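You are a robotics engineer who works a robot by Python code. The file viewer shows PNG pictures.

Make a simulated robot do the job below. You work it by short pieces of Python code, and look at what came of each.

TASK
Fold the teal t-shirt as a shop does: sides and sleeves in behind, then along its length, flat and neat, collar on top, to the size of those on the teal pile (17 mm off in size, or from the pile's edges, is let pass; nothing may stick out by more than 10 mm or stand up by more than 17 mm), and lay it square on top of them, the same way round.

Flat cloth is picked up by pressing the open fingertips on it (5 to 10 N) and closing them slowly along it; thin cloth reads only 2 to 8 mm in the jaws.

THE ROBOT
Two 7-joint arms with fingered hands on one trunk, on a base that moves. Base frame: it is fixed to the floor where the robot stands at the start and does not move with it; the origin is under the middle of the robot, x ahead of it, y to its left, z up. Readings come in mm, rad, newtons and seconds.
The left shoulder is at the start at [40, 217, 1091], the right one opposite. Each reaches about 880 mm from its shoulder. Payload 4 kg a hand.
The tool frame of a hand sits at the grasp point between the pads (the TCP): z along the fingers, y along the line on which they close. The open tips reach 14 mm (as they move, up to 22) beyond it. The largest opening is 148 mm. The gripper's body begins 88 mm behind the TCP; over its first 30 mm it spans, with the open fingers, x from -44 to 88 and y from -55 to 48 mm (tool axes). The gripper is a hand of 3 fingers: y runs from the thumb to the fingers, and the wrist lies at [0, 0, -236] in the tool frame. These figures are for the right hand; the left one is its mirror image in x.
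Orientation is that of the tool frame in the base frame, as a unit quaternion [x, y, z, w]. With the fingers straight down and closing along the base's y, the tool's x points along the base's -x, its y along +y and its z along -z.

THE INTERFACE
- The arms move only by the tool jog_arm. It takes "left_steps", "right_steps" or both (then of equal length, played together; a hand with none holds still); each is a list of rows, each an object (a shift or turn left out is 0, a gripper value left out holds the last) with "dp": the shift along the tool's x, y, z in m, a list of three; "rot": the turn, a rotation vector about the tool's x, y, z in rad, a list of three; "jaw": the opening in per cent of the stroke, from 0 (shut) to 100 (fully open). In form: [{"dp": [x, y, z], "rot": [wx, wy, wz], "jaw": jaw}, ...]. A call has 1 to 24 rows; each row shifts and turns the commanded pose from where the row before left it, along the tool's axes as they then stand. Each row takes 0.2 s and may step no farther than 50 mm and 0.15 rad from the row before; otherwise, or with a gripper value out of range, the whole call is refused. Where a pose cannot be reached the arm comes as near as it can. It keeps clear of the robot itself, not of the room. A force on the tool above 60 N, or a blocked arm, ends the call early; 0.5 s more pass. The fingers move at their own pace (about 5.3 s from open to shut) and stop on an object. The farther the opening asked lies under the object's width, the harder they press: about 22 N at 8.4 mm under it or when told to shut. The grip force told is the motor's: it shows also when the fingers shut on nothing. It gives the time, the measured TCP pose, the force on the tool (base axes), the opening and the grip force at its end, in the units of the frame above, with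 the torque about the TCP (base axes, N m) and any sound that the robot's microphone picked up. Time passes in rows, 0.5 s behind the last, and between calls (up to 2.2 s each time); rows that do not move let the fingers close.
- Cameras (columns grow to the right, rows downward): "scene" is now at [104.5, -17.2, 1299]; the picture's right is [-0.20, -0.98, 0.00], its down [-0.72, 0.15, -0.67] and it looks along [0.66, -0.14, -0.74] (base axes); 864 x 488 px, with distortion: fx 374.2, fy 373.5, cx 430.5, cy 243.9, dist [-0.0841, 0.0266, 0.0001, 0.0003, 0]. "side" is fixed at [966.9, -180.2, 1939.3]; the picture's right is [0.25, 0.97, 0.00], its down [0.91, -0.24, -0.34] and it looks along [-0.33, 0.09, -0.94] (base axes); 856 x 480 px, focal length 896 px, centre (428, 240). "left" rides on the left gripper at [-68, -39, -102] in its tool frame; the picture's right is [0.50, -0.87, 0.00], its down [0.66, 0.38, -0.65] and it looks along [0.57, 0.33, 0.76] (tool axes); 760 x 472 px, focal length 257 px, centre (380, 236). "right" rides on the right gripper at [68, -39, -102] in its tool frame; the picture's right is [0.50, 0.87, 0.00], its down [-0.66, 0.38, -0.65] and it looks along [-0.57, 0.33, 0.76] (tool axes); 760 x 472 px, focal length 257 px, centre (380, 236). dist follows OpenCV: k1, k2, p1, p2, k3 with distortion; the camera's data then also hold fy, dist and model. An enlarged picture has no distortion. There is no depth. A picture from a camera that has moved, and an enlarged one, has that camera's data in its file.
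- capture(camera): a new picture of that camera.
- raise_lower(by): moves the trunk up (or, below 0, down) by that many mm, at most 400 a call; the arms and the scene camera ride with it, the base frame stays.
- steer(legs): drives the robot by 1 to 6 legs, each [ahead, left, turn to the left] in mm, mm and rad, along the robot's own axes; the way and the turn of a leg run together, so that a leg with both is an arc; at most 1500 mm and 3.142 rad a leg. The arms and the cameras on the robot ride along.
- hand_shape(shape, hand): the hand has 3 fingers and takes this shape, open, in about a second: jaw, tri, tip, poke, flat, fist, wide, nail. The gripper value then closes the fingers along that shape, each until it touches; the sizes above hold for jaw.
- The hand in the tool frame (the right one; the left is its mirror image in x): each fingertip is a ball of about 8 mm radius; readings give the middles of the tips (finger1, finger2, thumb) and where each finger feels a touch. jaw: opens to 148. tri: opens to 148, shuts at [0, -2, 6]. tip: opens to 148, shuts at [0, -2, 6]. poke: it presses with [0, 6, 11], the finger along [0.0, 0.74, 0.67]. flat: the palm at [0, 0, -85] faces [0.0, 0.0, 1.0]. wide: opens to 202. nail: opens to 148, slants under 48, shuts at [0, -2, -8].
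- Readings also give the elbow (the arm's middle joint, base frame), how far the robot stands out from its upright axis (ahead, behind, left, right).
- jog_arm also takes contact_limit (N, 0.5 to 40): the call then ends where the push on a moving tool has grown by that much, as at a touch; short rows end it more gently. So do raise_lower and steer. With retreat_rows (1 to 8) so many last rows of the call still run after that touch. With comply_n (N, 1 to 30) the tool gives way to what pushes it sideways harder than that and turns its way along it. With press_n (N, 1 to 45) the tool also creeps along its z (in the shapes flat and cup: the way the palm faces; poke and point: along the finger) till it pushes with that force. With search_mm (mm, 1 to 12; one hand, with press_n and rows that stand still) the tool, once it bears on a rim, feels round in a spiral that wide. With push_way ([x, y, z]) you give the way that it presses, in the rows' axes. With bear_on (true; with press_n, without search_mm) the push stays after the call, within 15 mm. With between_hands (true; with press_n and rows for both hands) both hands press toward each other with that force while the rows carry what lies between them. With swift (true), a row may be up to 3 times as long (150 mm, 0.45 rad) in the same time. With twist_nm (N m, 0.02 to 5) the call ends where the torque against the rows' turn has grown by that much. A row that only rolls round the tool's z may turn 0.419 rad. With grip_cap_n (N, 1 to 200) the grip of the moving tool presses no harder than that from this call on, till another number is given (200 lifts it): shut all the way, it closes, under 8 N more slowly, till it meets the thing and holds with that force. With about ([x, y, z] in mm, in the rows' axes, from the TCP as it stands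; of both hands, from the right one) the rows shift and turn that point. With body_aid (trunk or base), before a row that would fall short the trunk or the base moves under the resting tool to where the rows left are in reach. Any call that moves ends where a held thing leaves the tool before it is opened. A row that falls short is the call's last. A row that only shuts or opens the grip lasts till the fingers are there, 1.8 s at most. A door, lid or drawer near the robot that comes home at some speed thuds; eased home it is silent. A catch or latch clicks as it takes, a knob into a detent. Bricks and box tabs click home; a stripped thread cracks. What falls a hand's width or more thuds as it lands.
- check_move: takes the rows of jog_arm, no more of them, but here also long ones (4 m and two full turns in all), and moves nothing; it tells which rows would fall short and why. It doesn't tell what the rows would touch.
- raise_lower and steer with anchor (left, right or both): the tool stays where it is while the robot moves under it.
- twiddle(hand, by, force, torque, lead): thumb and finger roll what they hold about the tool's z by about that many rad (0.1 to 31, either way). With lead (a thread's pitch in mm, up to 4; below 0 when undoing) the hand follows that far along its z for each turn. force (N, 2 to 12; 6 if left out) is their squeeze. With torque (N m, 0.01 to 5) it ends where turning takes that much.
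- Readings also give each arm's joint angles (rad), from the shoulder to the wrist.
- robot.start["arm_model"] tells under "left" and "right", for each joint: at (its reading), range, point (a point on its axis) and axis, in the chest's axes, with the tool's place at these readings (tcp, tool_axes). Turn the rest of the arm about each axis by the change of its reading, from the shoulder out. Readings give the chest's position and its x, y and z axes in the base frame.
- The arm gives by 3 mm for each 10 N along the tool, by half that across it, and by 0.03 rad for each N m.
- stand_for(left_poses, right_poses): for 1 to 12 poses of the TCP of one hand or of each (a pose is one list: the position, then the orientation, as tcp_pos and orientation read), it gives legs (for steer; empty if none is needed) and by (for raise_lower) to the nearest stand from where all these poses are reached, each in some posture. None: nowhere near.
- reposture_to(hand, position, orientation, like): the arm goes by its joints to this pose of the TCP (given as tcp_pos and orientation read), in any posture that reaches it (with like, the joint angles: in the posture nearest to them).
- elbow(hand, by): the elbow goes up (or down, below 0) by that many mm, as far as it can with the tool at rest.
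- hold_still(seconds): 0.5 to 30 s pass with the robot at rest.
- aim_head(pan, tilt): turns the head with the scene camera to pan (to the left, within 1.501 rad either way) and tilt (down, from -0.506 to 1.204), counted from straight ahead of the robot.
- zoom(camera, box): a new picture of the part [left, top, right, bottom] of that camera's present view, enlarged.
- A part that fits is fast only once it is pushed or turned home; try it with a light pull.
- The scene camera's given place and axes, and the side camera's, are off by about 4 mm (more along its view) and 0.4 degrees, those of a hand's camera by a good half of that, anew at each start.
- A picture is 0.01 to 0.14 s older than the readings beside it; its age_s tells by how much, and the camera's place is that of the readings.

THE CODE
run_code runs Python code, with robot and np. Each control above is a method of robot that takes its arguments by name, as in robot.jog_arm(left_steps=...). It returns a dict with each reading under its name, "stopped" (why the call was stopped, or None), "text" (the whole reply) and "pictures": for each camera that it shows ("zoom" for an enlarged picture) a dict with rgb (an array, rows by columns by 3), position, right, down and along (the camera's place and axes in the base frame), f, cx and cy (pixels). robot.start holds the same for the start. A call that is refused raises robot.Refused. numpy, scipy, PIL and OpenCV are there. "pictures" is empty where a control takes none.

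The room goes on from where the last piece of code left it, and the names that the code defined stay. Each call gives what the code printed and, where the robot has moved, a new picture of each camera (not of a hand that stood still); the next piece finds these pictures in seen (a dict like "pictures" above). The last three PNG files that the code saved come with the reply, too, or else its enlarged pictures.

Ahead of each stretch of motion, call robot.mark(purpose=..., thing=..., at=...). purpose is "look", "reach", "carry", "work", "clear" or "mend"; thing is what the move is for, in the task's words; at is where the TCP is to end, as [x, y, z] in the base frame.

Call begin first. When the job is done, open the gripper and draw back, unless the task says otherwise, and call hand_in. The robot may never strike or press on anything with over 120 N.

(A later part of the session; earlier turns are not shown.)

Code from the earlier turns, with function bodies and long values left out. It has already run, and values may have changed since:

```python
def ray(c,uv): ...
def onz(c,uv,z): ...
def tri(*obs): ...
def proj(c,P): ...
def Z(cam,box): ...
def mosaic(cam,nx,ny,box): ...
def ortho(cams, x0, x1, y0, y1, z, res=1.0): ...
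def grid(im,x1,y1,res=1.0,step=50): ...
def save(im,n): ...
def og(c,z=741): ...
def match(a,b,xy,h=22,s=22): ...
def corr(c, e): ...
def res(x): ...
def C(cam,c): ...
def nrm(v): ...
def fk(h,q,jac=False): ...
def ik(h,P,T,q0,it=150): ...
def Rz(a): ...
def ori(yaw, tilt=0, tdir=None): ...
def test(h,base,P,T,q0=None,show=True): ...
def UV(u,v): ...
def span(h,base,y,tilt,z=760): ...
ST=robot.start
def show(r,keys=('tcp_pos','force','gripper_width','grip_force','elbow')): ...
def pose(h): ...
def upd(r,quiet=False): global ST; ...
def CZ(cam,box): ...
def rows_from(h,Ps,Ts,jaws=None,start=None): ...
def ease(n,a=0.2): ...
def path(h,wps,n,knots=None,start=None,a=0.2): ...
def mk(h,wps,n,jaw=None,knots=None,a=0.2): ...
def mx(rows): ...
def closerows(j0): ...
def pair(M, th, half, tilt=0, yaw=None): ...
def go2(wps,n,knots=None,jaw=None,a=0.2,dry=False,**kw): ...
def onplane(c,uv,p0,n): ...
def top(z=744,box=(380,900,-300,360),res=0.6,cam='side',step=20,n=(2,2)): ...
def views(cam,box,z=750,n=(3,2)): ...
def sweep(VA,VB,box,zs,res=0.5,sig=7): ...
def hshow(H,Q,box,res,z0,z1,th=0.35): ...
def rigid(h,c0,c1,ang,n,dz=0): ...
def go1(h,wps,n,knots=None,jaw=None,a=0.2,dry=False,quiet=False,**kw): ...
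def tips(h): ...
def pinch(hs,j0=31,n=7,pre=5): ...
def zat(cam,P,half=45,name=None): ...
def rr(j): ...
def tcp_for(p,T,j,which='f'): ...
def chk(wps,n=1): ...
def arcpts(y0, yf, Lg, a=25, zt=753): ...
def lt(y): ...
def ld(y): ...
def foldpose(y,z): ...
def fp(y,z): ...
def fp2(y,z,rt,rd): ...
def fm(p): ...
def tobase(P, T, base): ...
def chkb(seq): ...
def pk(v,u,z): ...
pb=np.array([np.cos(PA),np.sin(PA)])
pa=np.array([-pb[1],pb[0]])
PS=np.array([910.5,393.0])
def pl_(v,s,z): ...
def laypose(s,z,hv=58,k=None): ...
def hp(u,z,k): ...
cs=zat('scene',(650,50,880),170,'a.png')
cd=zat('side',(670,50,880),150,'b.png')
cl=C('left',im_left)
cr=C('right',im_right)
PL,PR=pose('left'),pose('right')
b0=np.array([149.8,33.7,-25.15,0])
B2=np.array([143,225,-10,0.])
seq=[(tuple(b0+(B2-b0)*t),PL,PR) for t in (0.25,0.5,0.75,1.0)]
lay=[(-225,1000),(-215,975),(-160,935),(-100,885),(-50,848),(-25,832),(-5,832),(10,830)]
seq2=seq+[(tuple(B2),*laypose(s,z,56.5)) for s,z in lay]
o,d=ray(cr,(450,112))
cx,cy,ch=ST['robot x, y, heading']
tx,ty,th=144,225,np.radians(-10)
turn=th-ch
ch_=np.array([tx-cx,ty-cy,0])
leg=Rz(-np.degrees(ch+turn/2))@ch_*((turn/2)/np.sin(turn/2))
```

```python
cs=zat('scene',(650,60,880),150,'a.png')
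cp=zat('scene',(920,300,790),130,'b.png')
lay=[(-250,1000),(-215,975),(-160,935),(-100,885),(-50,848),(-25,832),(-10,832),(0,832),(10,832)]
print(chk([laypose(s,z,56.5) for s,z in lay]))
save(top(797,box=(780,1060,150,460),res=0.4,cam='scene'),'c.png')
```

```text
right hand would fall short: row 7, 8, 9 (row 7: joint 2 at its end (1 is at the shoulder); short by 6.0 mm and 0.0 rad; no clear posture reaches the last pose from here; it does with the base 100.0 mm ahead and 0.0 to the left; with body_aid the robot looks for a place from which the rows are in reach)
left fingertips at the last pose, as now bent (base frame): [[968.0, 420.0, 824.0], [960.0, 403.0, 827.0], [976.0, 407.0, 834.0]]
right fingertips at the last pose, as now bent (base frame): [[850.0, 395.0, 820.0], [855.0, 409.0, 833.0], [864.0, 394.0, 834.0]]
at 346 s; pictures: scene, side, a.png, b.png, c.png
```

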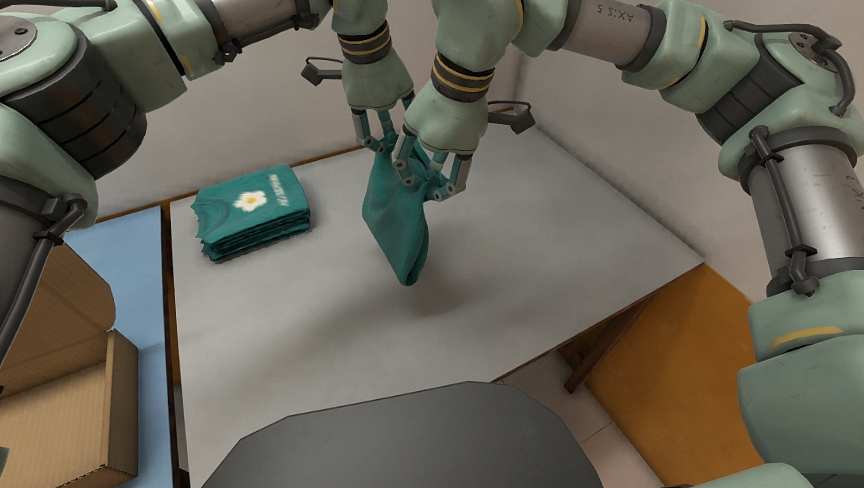

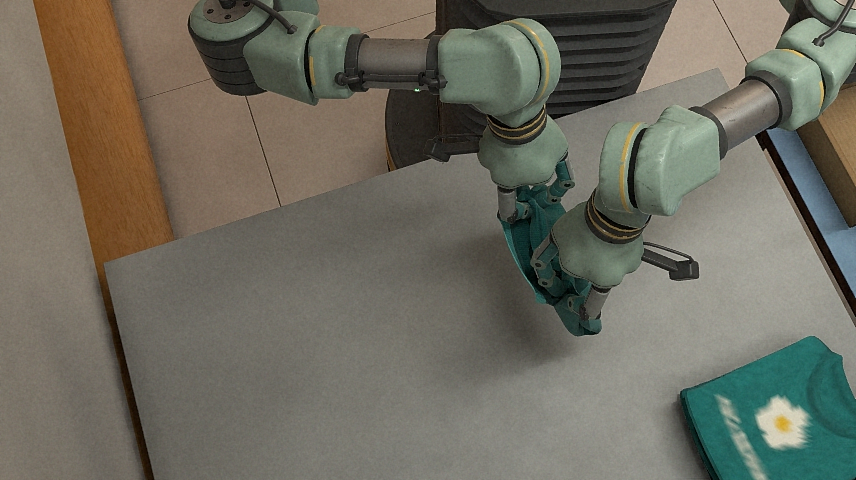

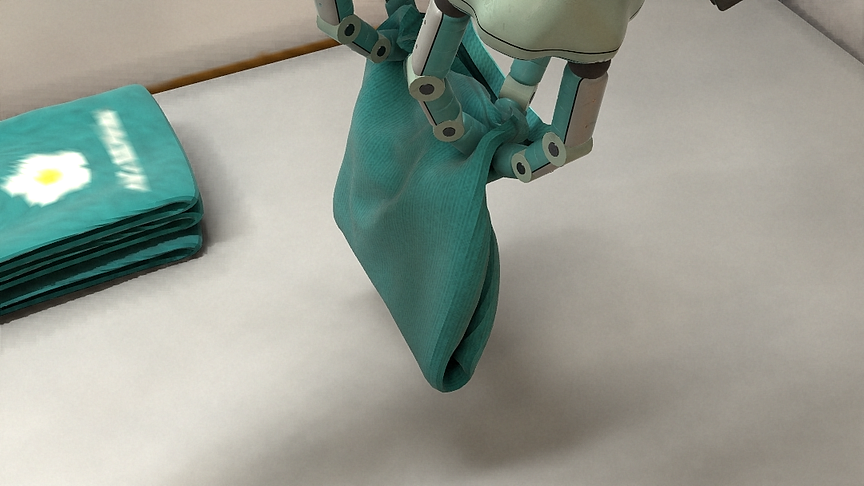

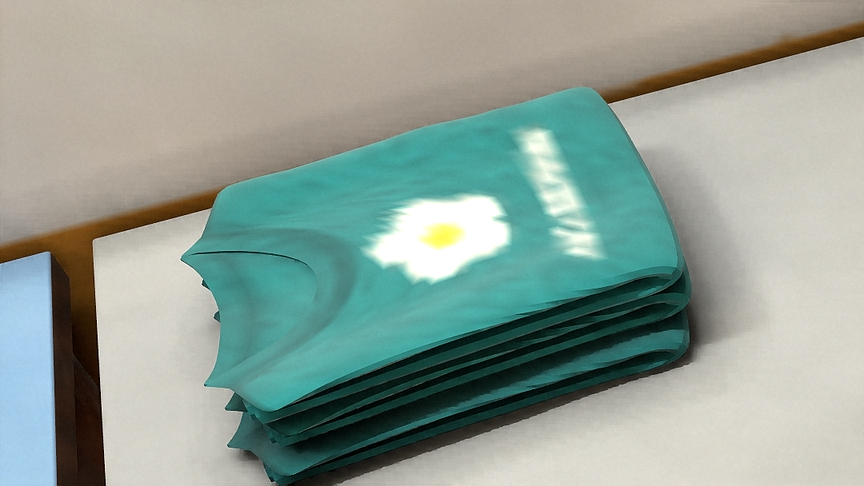

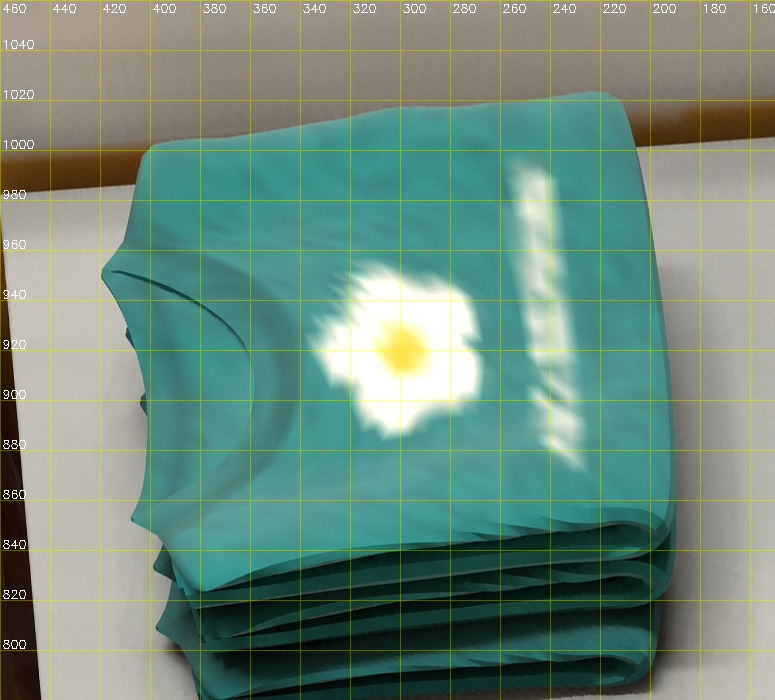

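```python
def laypose(s,z,hv=56.5,k=None,v0=0,er=(-24,46,30),el=(-24,38,-34),dl=0,dzl=0):
    k=np.clip((s+215)/190,0,1) if k is None else k
    l0=np.array([-10,57,-26.]);r0=np.array([-40,34,34.])
    l=l0+(np.array(el)-l0)*k;r_=r0+(np.array(er)-r0)*k
    return ((pl_(v0+hv,s+dl,z+dzl),ori(*l)),(pl_(v0-hv,s-dl,z),ori(*r_)))
import re
for er in [(-24,46,30),(-24,46,40),(-24,46,50),(-24,52,30),(-24,52,40),(-24,42,50),(-24,40,60),(-10,46,40),(-40,46,40)]:
    t=chk([laypose(s,z,er=er) for s,z in lay]).split('\n')[0]
    print(er,t[:200])
for el in [(-24,34,-34),(-24,38,-50),(-24,30,-20),(-24,45,-60),(-24,50,-60)]:
    t=chk([laypose(s,z,er=(-24,50,40),el=el) for s,z in lay]).split('\n')[0]
    print(el,t[:200])
```

```text
(-24, 46, 30) right hand would fall short: row 7, 8, 9 (row 7: joint 2 at its end (1 is at the shoulder); short by 6.0 mm and 0.0 rad; no clear posture reaches the last pose from here; it does with the base 100.0 m
(-24, 46, 40) right hand would fall short: row 7, 8, 9 (row 7: joint 2 at its end (1 is at the shoulder); short by 4.0 mm and 0.0 rad; no clear posture reaches the last pose from here; it does with the base 100.0 m
(-24, 46, 50) right hand would fall short: row 6, 7, 8, 9 (row 6: joint 2 at its end (1 is at the shoulder); short by 11.0 mm and 0.017 rad; no clear posture reaches the last pose from here; it does with the base 1
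(-24, 52, 30) every row is in reach
(-24, 52, 40) every row is in reach
(-24, 42, 50) right hand would fall short: row 5, 6, 7, 8, 9 (row 5: joint 2 at its end (1 is at the shoulder); short by 11.0 mm and 0.017 rad; no clear posture reaches the last pose from here; it does with the bas
(-24, 40, 60) right hand would fall short: row 4, 5, 6, 7, 8, 9 (row 4: the arm is stretched; short by 15.0 mm and 0.017 rad; no clear posture reaches the last pose from here; it does with the base 71.0 mm ahead an
(-10, 46, 40) right hand would fall short: row 7, 8, 9 (row 7: joint 2 at its end (1 is at the shoulder); short by 4.0 mm and 0.0 rad; no clear posture reaches the last pose from here; it does with the base 100.0 m
(-40, 46, 40) right hand would fall short: row 7, 8, 9 (row 7: joint 2 at its end (1 is at the shoulder); short by 5.0 mm and 0.0 rad; no clear posture reaches the last pose from here; it does with the base 100.0 m
(-24, 34, -34) right hand would fall short: row 9 (row 9: joint 2 at its end (1 is at the shoulder); short by 5.0 mm and 0.0 rad; the last pose is in reach with the trunk moved by -50.0 mm; with body_aid the robot l
(-24, 38, -50) left hand would fall short: row 6, 7, 8, 9 (row 6: the arm is stretched; short by 20.0 mm and 0.035 rad; no clear posture reaches the last pose from here; it does with the base 100.0 mm ahead and 0.0 
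(-24, 30, -20) right hand would fall short: row 9 (row 9: joint 2 at its end (1 is at the shoulder); short by 5.0 mm and 0.0 rad; the last pose is in reach with the trunk moved by -50.0 mm; with body_aid the robot l
(-24, 45, -60) left hand would fall short: row 5, 6, 7, 8, 9 (row 5: the arm is stretched; short by 18.0 mm and 0.035 rad; no clear posture reaches the last pose from here; it does with the base 100.0 mm ahead and 0
(-24, 50, -60) left hand would fall short: row 5, 6, 7, 8, 9 (row 5: the arm is stretched; short by 9.0 mm and 0.017 rad; no clear posture reaches the last pose from here; it does with the base 100.0 mm ahead and 0.
at 346 s; pictures: scene, side
```

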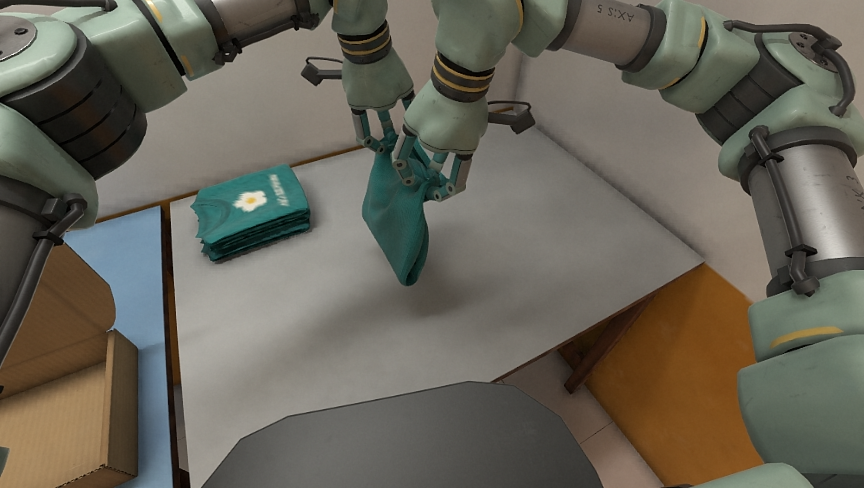

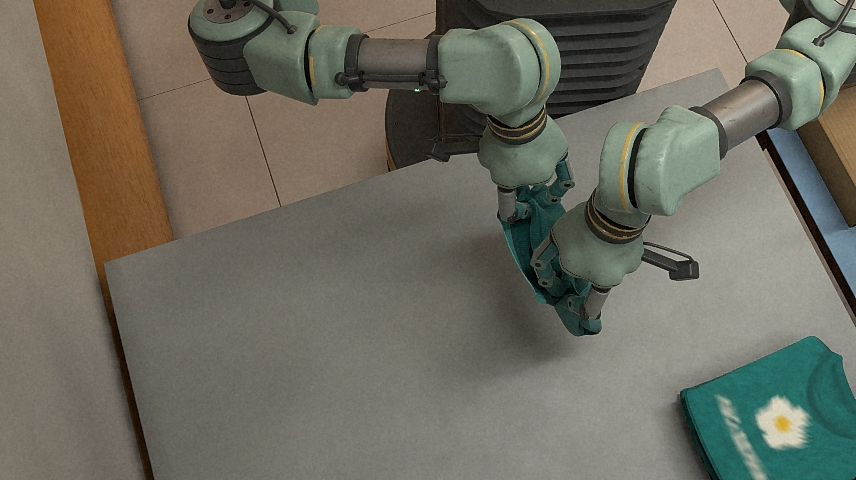

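```python
ER=(-30,50,35);EL=(-20,34,-28)
def LP(s,z,**kw):
    kw.setdefault('er',ER);kw.setdefault('el',EL)
    return laypose(s,z,**kw)
print(chk([LP(s,z) for s,z in [(-240,1002),(-215,975),(-160,935),(-100,885),(-50,848),(-25,835),(-10,832),(0,832)]]).split('\n')[0])
robot.mark(purpose='carry',thing='teal t-shirt',at=[round(v) for v in LP(-20,832)[0][0]])
r=go2([LP(-240,1002)],18)
```

```text
every row is in reach
t 351.1 stopped None
  left tcp_pos=[996.3, 163.9, 1001.7] force=[-1.8, -3.2, 2.0] gripper_width=12.4 grip_force=10.1 elbow=[593.0, 423.0, 1103.0] q [1.6, 0.26, -1.44, 0.85, -2.28, 0.88, 0.52]
  right tcp_pos=[886.4, 149.3, 1001.9] force=[0.6, -0.6, -1.5] gripper_width=12.4 grip_force=9.9 elbow=[510.0, -7.0, 1143.0] q [1.7, -0.08, -1.31, 0.52, -2.05, 1.44, 0.7]
  base [149.6, 218.8, -0.182] chest [154.6, 220.2, 1089.0] out [870.0, 280.0, 350.0, 280.0]
at 351 s; pictures: scene, right, left, side
```

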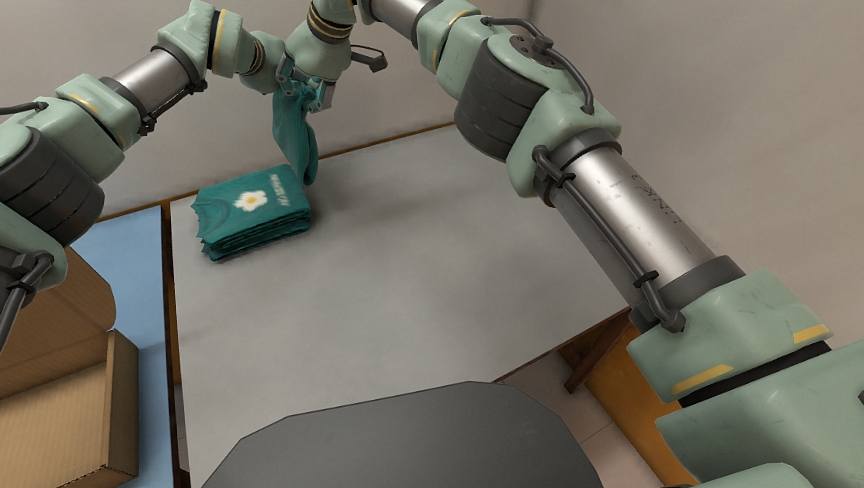

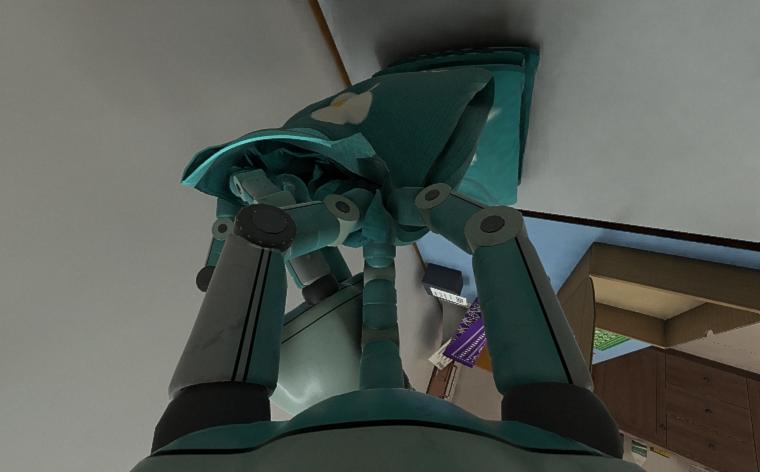

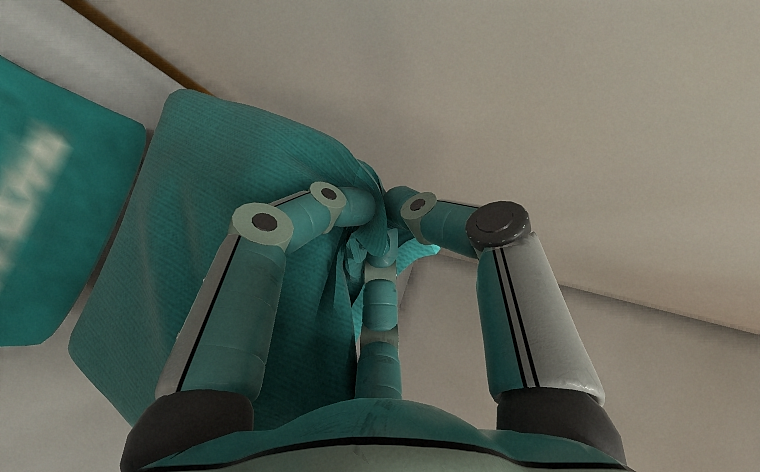

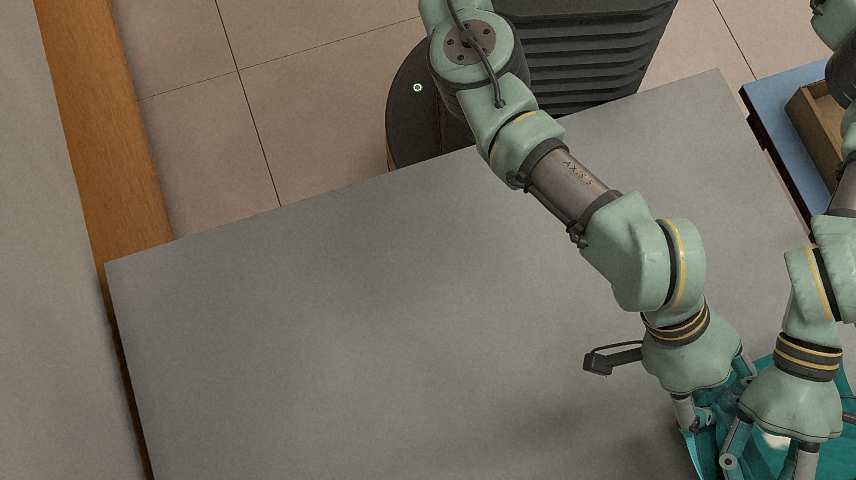

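```python
cs=zat('scene',(930,200,880),150,'a.png')
cl=C('left',robot.capture(camera='left')['pictures']['left']);cr=C('right',robot.capture(camera='right')['pictures']['right'])
def br(im,g=1.8): return np.clip(im.astype(float)*g,0,255).astype(np.uint8)
import cv2
def big(c,box,k=3,g=1.8):
    im=c['rgb'][box[1]:box[3],box[0]:box[2]]
    return br(cv2.resize(im,None,fx=k,fy=k,interpolation=cv2.INTER_CUBIC),g)
save(br(cl['rgb']),'b.png');save(br(cr['rgb']),'c.png')
print(cl['position'],cr['position'])
```

```text
[ 963.2  263.4 1072.4] [ 833.9   44.3 1054.7]
at 351 s; pictures: a.png, b.png, c.png
```

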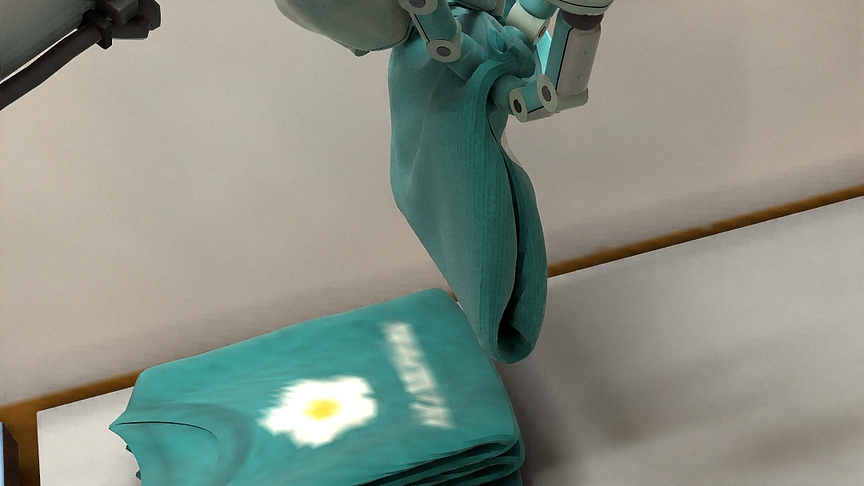

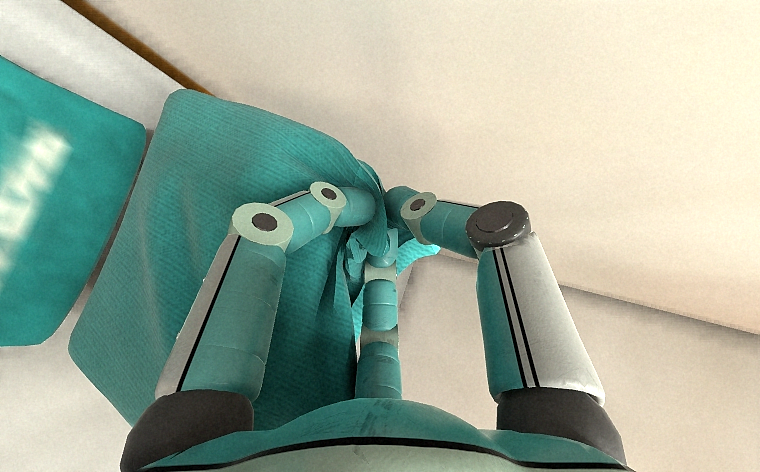

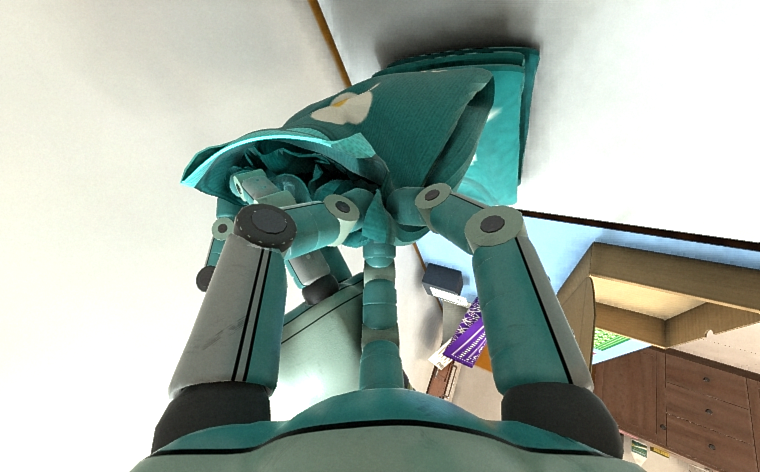

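```python
def topl(P): 
    d=np.array(P[:2])-PS; return np.round([d@pb,d@pa,P[2]],1)
for a,b in [((cs,(497,360)),(cl,(69,350))),((cs,(512,362)),(cr,(493,76))),((cs,(400,210)),(cl,(172,94)))]:
    p,e=tri(a,b);print(p,e,topl(p))
p,e=tri((cl,(69,350)),(cr,(494,80)));print(p,e,topl(p))
# calibration check on pile corners
print(onz(cl,[(146,128),(45,343)],797))
print([topl(p) for p in [(846,205,797),(1022,215,797),(848,192,797),(960,196,797),(823,383,797),(1001,400,797)]])
```

```text
[864.1 192.1 844.1] [1.9, 1.9] [ -70.6 -193.7  844.1]
[868.5 179.6 834.7] [3.7, 3.7] [ -67.7 -206.6  834.7]
[1033.5  222.7  853.1] [0.4, 0.4] [ 101.3 -184.   853.1]
[862.1 186.6 828. ] [5.6, 5.6] [ -73.2 -199.   828. ]
Traceback (most recent call last):
  File "code138", line 7, in <module>
    print(onz(cl,[(146,128),(45,343)],797))
          ~~~^^^^^^^^^^^^^^^^^^^^^^^^^^^^^
  File "code2", line 14, in onz
    o,d=ray(c,uv); return o+d*(z-o[2])/d[2]
        ~~~^^^^^^
  File "code2", line 7, in ray
    x=(u-c['cx'])/c['f']; y=(v-c['cy'])/c.get('fy',c['f'])
       ~^~~~~~~~
TypeError: unsupported operand type(s) for -: 'tuple' and 'float'
at 351 s; pictures: none, as the robot has not moved
```

```python
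wps=[LP(-238,975,v0=-7,dl=-3,dzl=-8),LP(-226,964,v0=-7,dl=-3,dzl=-8),LP(-195,962,v0=-7,dl=-3,dzl=-8)]
rest=[LP(-160,957,v0=-7,dl=-2,dzl=-6),LP(-112,938,v0=-7,dl=-1,dzl=-4),LP(-68,903,v0=-8,dzl=-2),LP(-34,858,v0=-8),LP(-20,833,v0=-8),LP(-5,833,v0=-8)]
t=chk(wps+rest).split('\n')[0];print(t)
if t.startswith('every'):
    r=go2(wps,10)
    cs=zat('scene',(930,230,860),130,'a.png')
```

```text
every row is in reach
t 354.1 stopped None
  left tcp_pos=[983.2, 202.9, 954.5] force=[-1.0, -3.1, 2.3] gripper_width=12.4 grip_force=9.7 elbow=[591.0, 468.0, 1080.0] q [1.53, 0.38, -1.45, 1.01, -2.3, 0.87, 0.55]
  right tcp_pos=[868.8, 195.7, 962.5] force=[0.7, -0.5, -2.1] gripper_width=12.4 grip_force=10.0 elbow=[513.0, -24.0, 1109.0] q [1.6, -0.04, -1.33, 0.81, -2.13, 1.34, 0.95]
  base [149.6, 218.8, -0.182] chest [154.5, 220.5, 1089.0] out [850.0, 280.0, 400.0, 280.0]
at 354 s; pictures: scene, right, left, side, a.png
```

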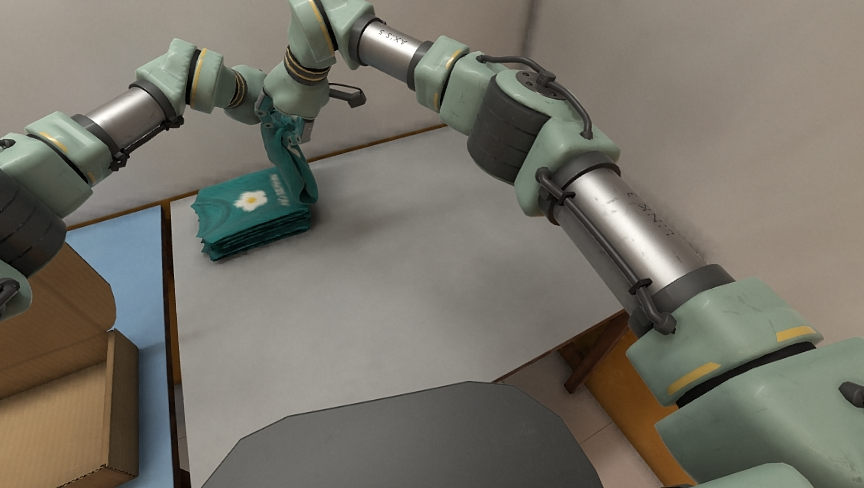

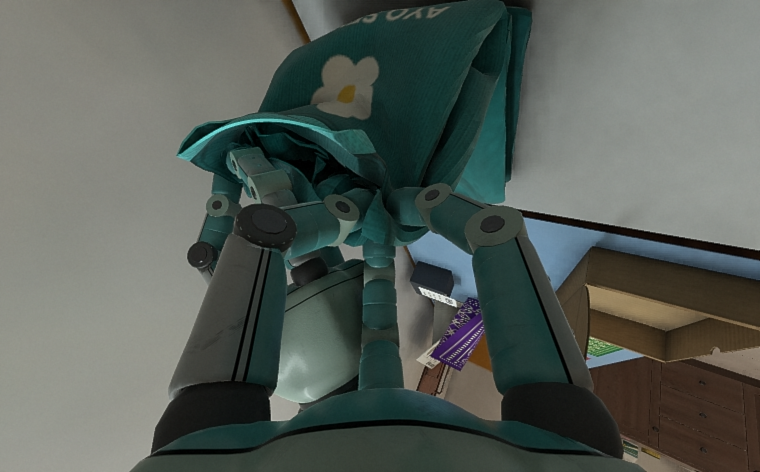

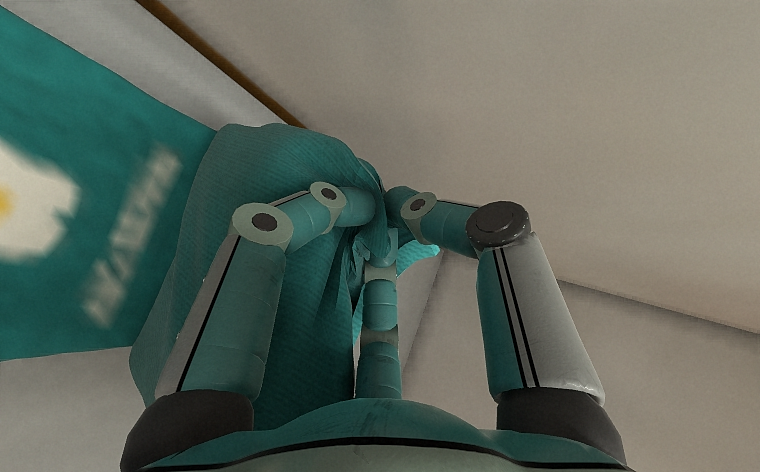

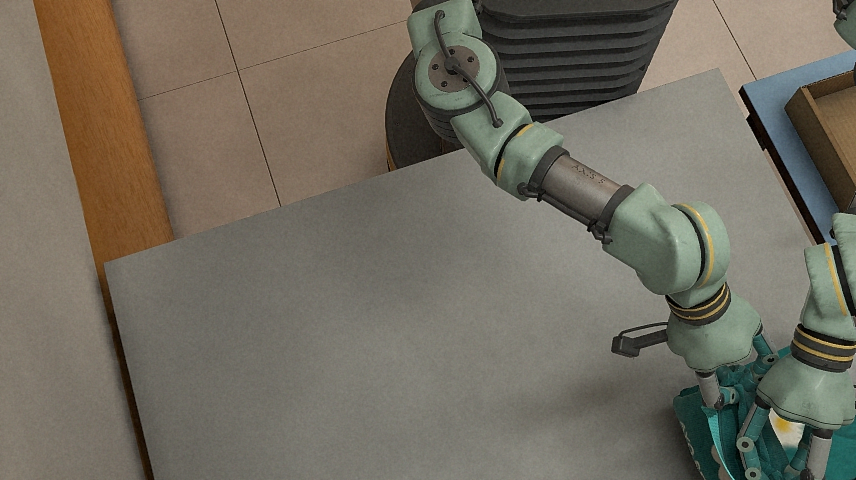

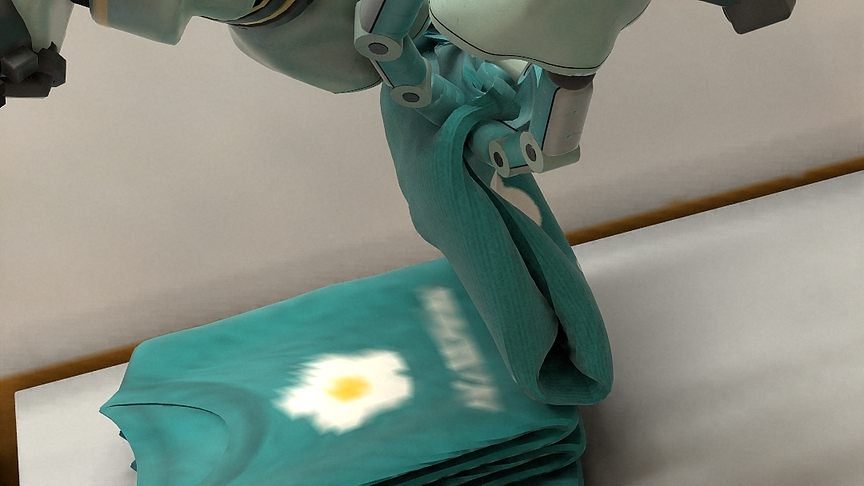

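```python
cl=C('left',robot.capture(camera='left')['pictures']['left']);cr=C('right',robot.capture(camera='right')['pictures']['right'])
cs2=zat('scene',(900,205,820),60,'a.png')
cd=zat('side',(880,210,810),60,'b.png')
cr2=CZ('right',[380,0,600,136]);save(br(cr2['rgb']),'c.png')
```

```text
at 354 s; pictures: a.png, b.png, c.png
```

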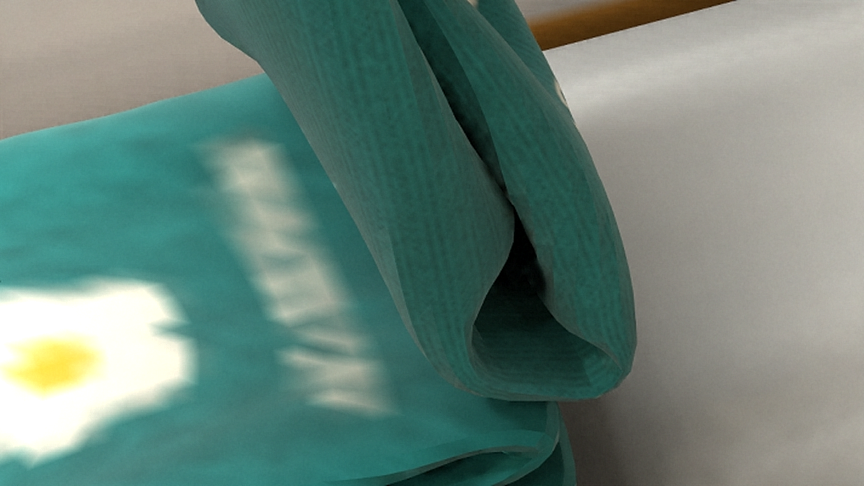

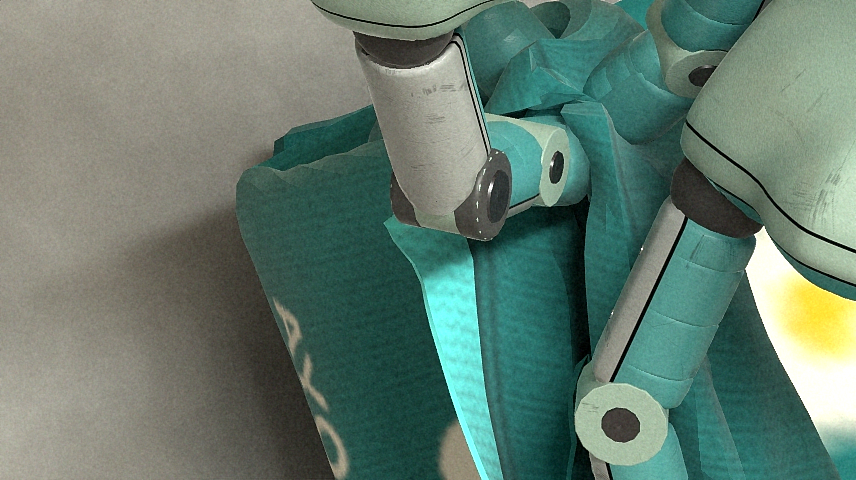

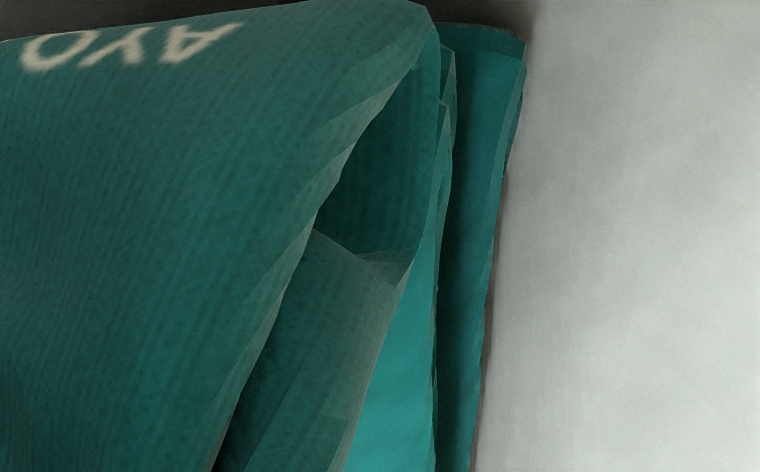

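```python
for obs in [((cs2,(622,368)),(cd,(245,172))),((cs2,(622,368)),(cr2,(432,25))),((cd,(245,172)),(cr2,(432,25)))]:
    p,e=tri(*obs);print(p,e,topl(p))
for uv in [(480,398),(540,402)]: print(topl(onz(cs2,uv,799)))
for uv in [(146*0+222,126),(130,360)]: print([topl(onz(cl,uv,z)) for z in (800,820,840)])
print([topl(p) for p in [(846,205,797),(1022,215,797),(848,192,797),(960,196,797),(823,383,797),(1001,400,797)]])
clz=CZ('left',[130,60,350,196]);save(br(clz['rgb']),'c.png')
```

```text
[853.6 174.1 809. ] [0.5, 0.5] [ -83.1 -210.4  809. ]
[849.5 173.3 811.8] [0.4, 0.4] [ -87.3 -210.6  811.8]
[852.2 179.3 795.4] [0.5, 0.5] [ -83.9 -205.   795.4]
[ -65.6 -179.8  799. ]
[ -73.8 -191.8  799. ]
[array([  88.8, -174.4,  800. ]), array([  83.9, -167.6,  820. ]), array([  78.9, -160.7,  840. ])]
[array([ -95.8, -178.4,  800. ]), array([ -84.6, -171.2,  820. ]), array([ -73.3, -164. ,  840. ])]
[array([ -86.9, -178.7,  797. ]), array([  89. , -190.3,  797. ]), array([ -86.5, -191.9,  797. ]), array([  25.1, -201.6,  797. ]), array([-88.1,   0.7, 797. ]), array([ 90.7,  -4.1, 797. ])]
at 354 s; pictures: c.png
```

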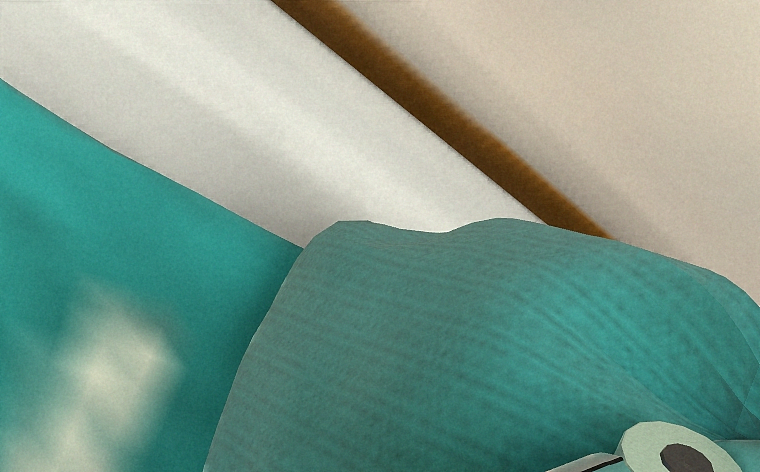

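```python
wps=[LP(-160,959,v0=-6,dl=-2,dzl=-6),LP(-110,941,v0=-5,dl=-1,dzl=-4),LP(-66,905,v0=-5,dzl=-2),LP(-42,872,v0=-5)]
r=go2(wps,14)
cs=zat('scene',(920,290,840),130,'a.png')
```

```text
t 358.0 stopped None
  left tcp_pos=[966.7, 357.8, 871.8] force=[-0.7, -1.7, 1.7] gripper_width=12.4 grip_force=9.4 elbow=[579.0, 527.0, 1071.0] q [1.51, 0.55, -1.5, 0.86, -1.94, 1.09, -0.12]
  right tcp_pos=[855.1, 344.4, 871.5] force=[0.6, -1.3, -1.0] gripper_width=12.4 grip_force=9.6 elbow=[506.0, 46.0, 1026.0] q [1.37, -0.23, -1.38, 0.87, -2.42, 0.95, 1.3]
  base [149.6, 218.9, -0.182] chest [154.4, 221.5, 1089.0] out [810.0, 280.0, 440.0, 280.0]
at 358 s; pictures: scene, right, left, side, a.png
```

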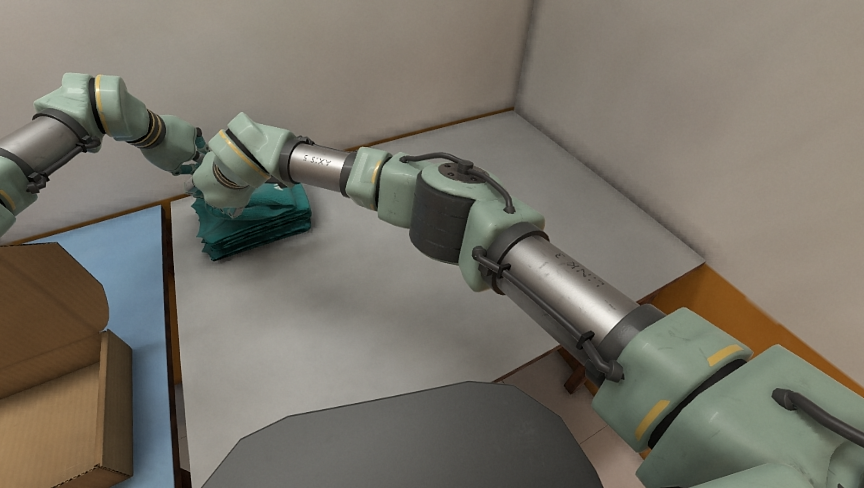

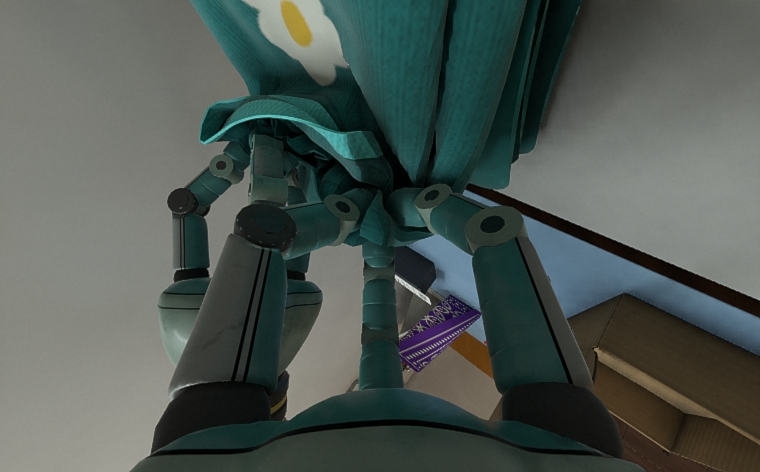

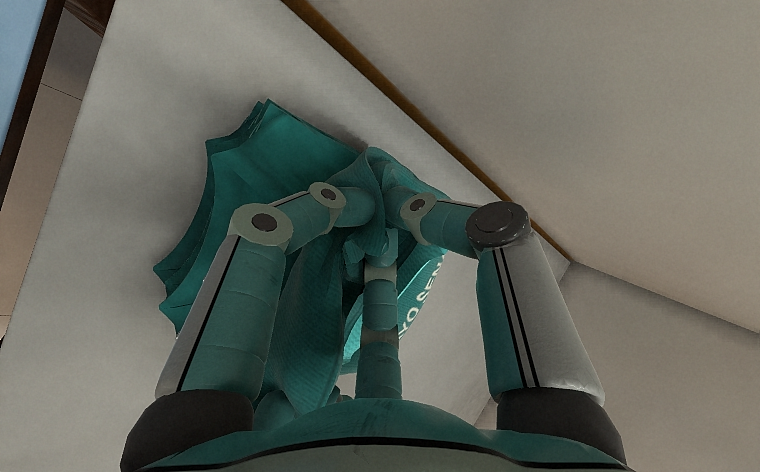

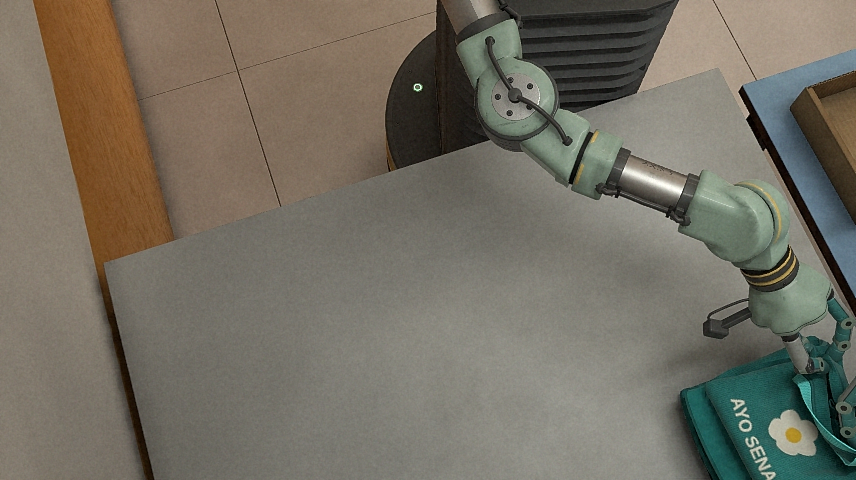

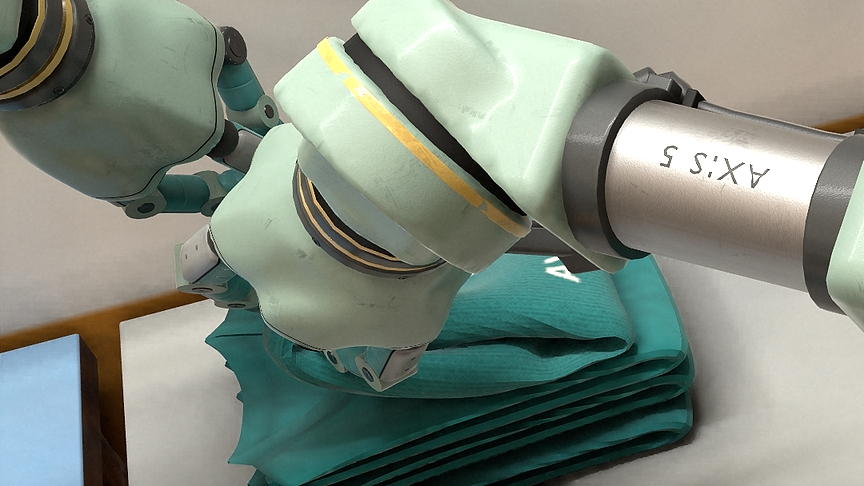

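```python
cs2=zat('scene',(870,240,810),60,'a.png')
cd=zat('side',(890,270,810),75,'b.png')
save(top(815,box=(790,1010,160,440),res=0.35,cam='side'),'c.png')
```

```text
at 358 s; pictures: a.png, b.png, c.png
```

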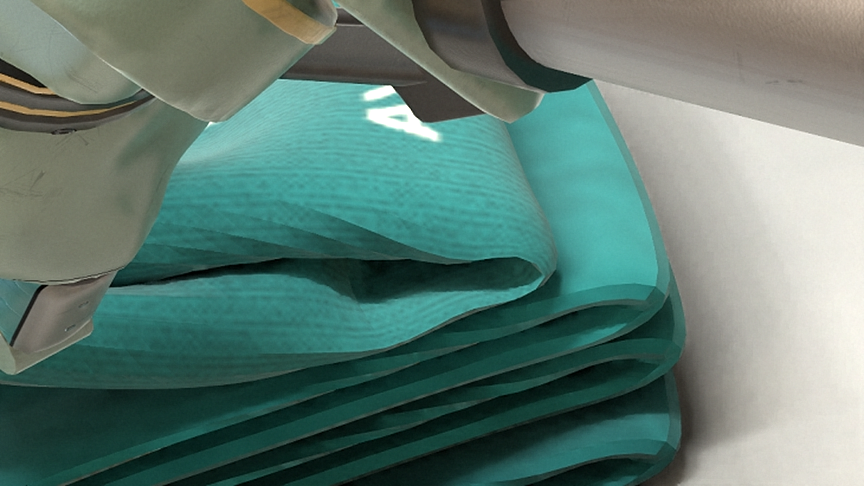

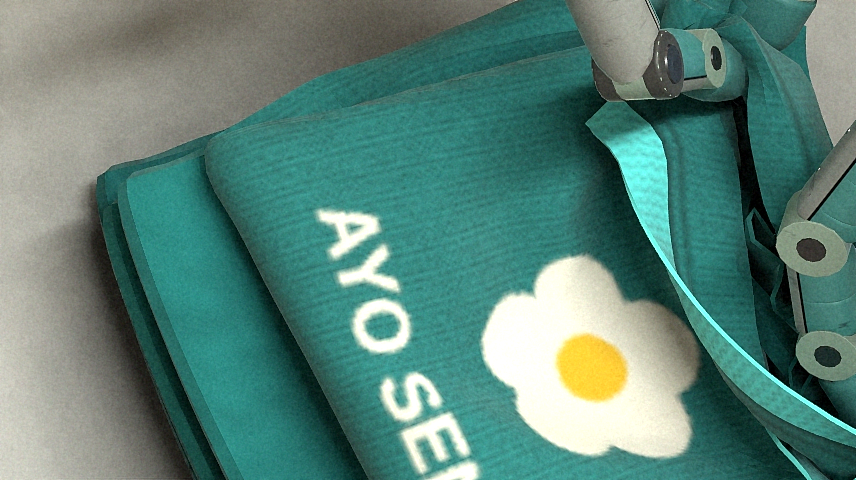

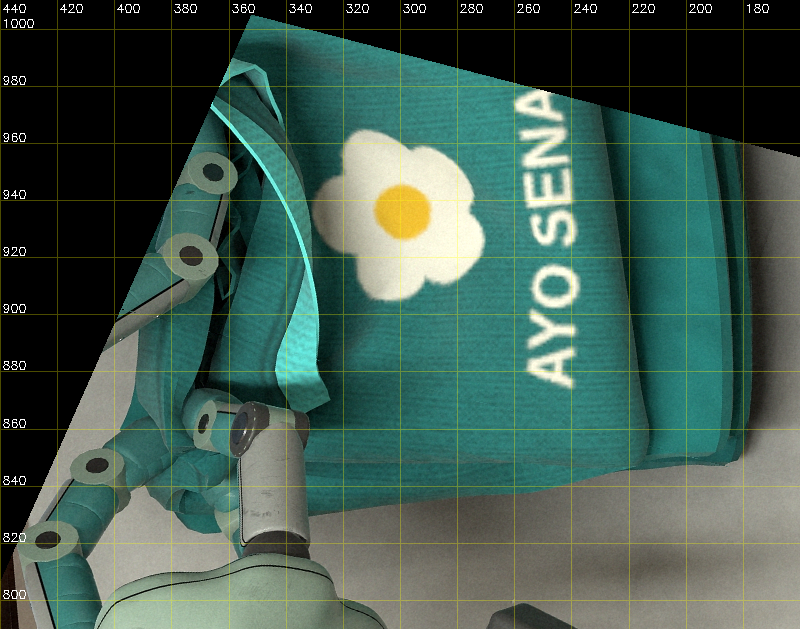

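```python
cl=C('left',robot.capture(camera='left')['pictures']['left']);cr=C('right',robot.capture(camera='right')['pictures']['right'])
for nm,obs in [('fold corner',((cs2,(550,275)),(cd,(210,150)))),('pile corner',((cs2,(665,288)),(cd,(128,180)))),('A foot',((cs2,(440,139)),(cd,(318,212)))),('flower',((cr,(295,22)),(cd,(591,367)))),('collar tip near',((cr,(381,153)),(cd,(586,123))))]:
    p,e=tri(*obs);print(nm,p,e,topl(p))
save(br(cr['rgb']),'a.png')
clz=CZ('left',[300,200,520,420]);save(br(clz['rgb']),'c.png')
clz2=CZ('left',[280,90,540,250]);save(br(clz2['rgb']),'b.png')
print([topl(p) for p in tips('left')],[topl(p) for p in tips('right')])
```

```text
fold corner [849.5 217.2 810.3] [0.7, 0.7] [ -81.9 -167.1  810.3]
pile corner [850.3 194.1 797.9] [1.7, 1.7] [ -84.  -190.1  797.9]
A foot [876.5 231.8 835.3] [0.6, 0.6] [ -53.4 -155.8  835.3]
flower [936.  296.  821.6] [0.3, 0.3] [ 13.5 -99.4 821.6]
collar tip near [868.8 315.2 847.9] [6.2, 6.2] [-50.9 -72.2 847.9]
[array([ 53.1, -33.7, 865.1]), array([ 46.5, -50.6, 867.7]), array([ 62.1, -47.1, 874.4])] [array([-64.5, -42.3, 859.3]), array([-57.2, -30.6, 875. ]), array([-51.1, -48.1, 872.2])]
at 358 s; pictures: a.png, c.png, b.png
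```

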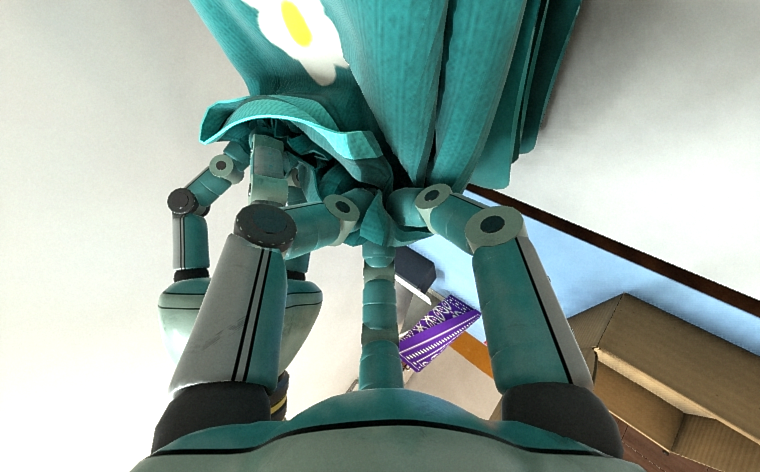

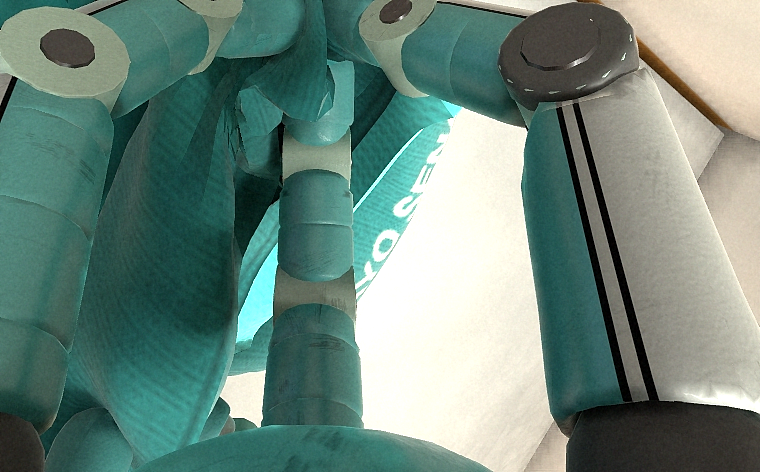

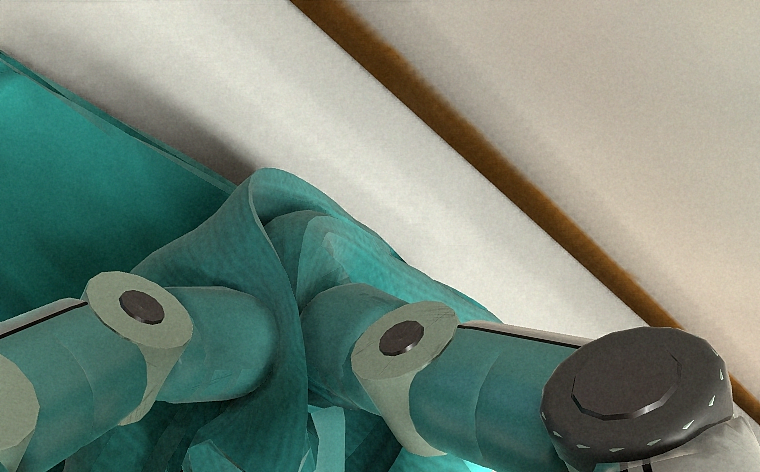

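```python
kw=dict(v0=-9,dl=-3,dzl=-8)
up=[LP(-78,914,v0=-6,dzl=-2),LP(-135,960,v0=-7,dl=-1,dzl=-4),LP(-205,990,v0=-8,dl=-2,dzl=-7),LP(-258,992,**kw),LP(-268,968,**kw),LP(-260,936,**kw)]
dn=[LP(-205,932,**kw),LP(-145,917,v0=-7,dl=-2,dzl=-5),LP(-98,885,v0=-6,dzl=-2),LP(-68,852,v0=-5),LP(-56,835,v0=-5),LP(-40,835,v0=-5)]
t=chk(up+dn).split('\n')[0];print(t)
if t.startswith('every'):
    robot.mark(purpose='mend',thing='teal t-shirt',at=[round(v) for v in LP(-48,835,v0=-5)[0][0]])
    r=go2(up,24)
    cs=zat('scene',(930,200,850),130,'a.png')
```

```text
every row is in reach
t 363.4 stopped None
  left tcp_pos=[989.0, 135.6, 928.0] force=[0.1, -3.0, 3.2] gripper_width=10.5 grip_force=10.2 elbow=[592.0, 404.0, 1060.0] q [1.48, 0.2, -1.45, 0.83, -2.4, 0.78, 0.65]
  right tcp_pos=[877.0, 127.8, 935.8] force=[-0.6, -0.6, -1.7] gripper_width=11.8 grip_force=22.5 elbow=[509.0, -61.0, 1096.0] q [1.57, 0.06, -1.35, 0.8, -2.07, 1.33, 0.85]
  base [149.6, 218.8, -0.182] chest [154.5, 219.8, 1089.0] out [860.0, 280.0, 330.0, 290.0]
at 364 s; pictures: scene, right, left, side, a.png
```

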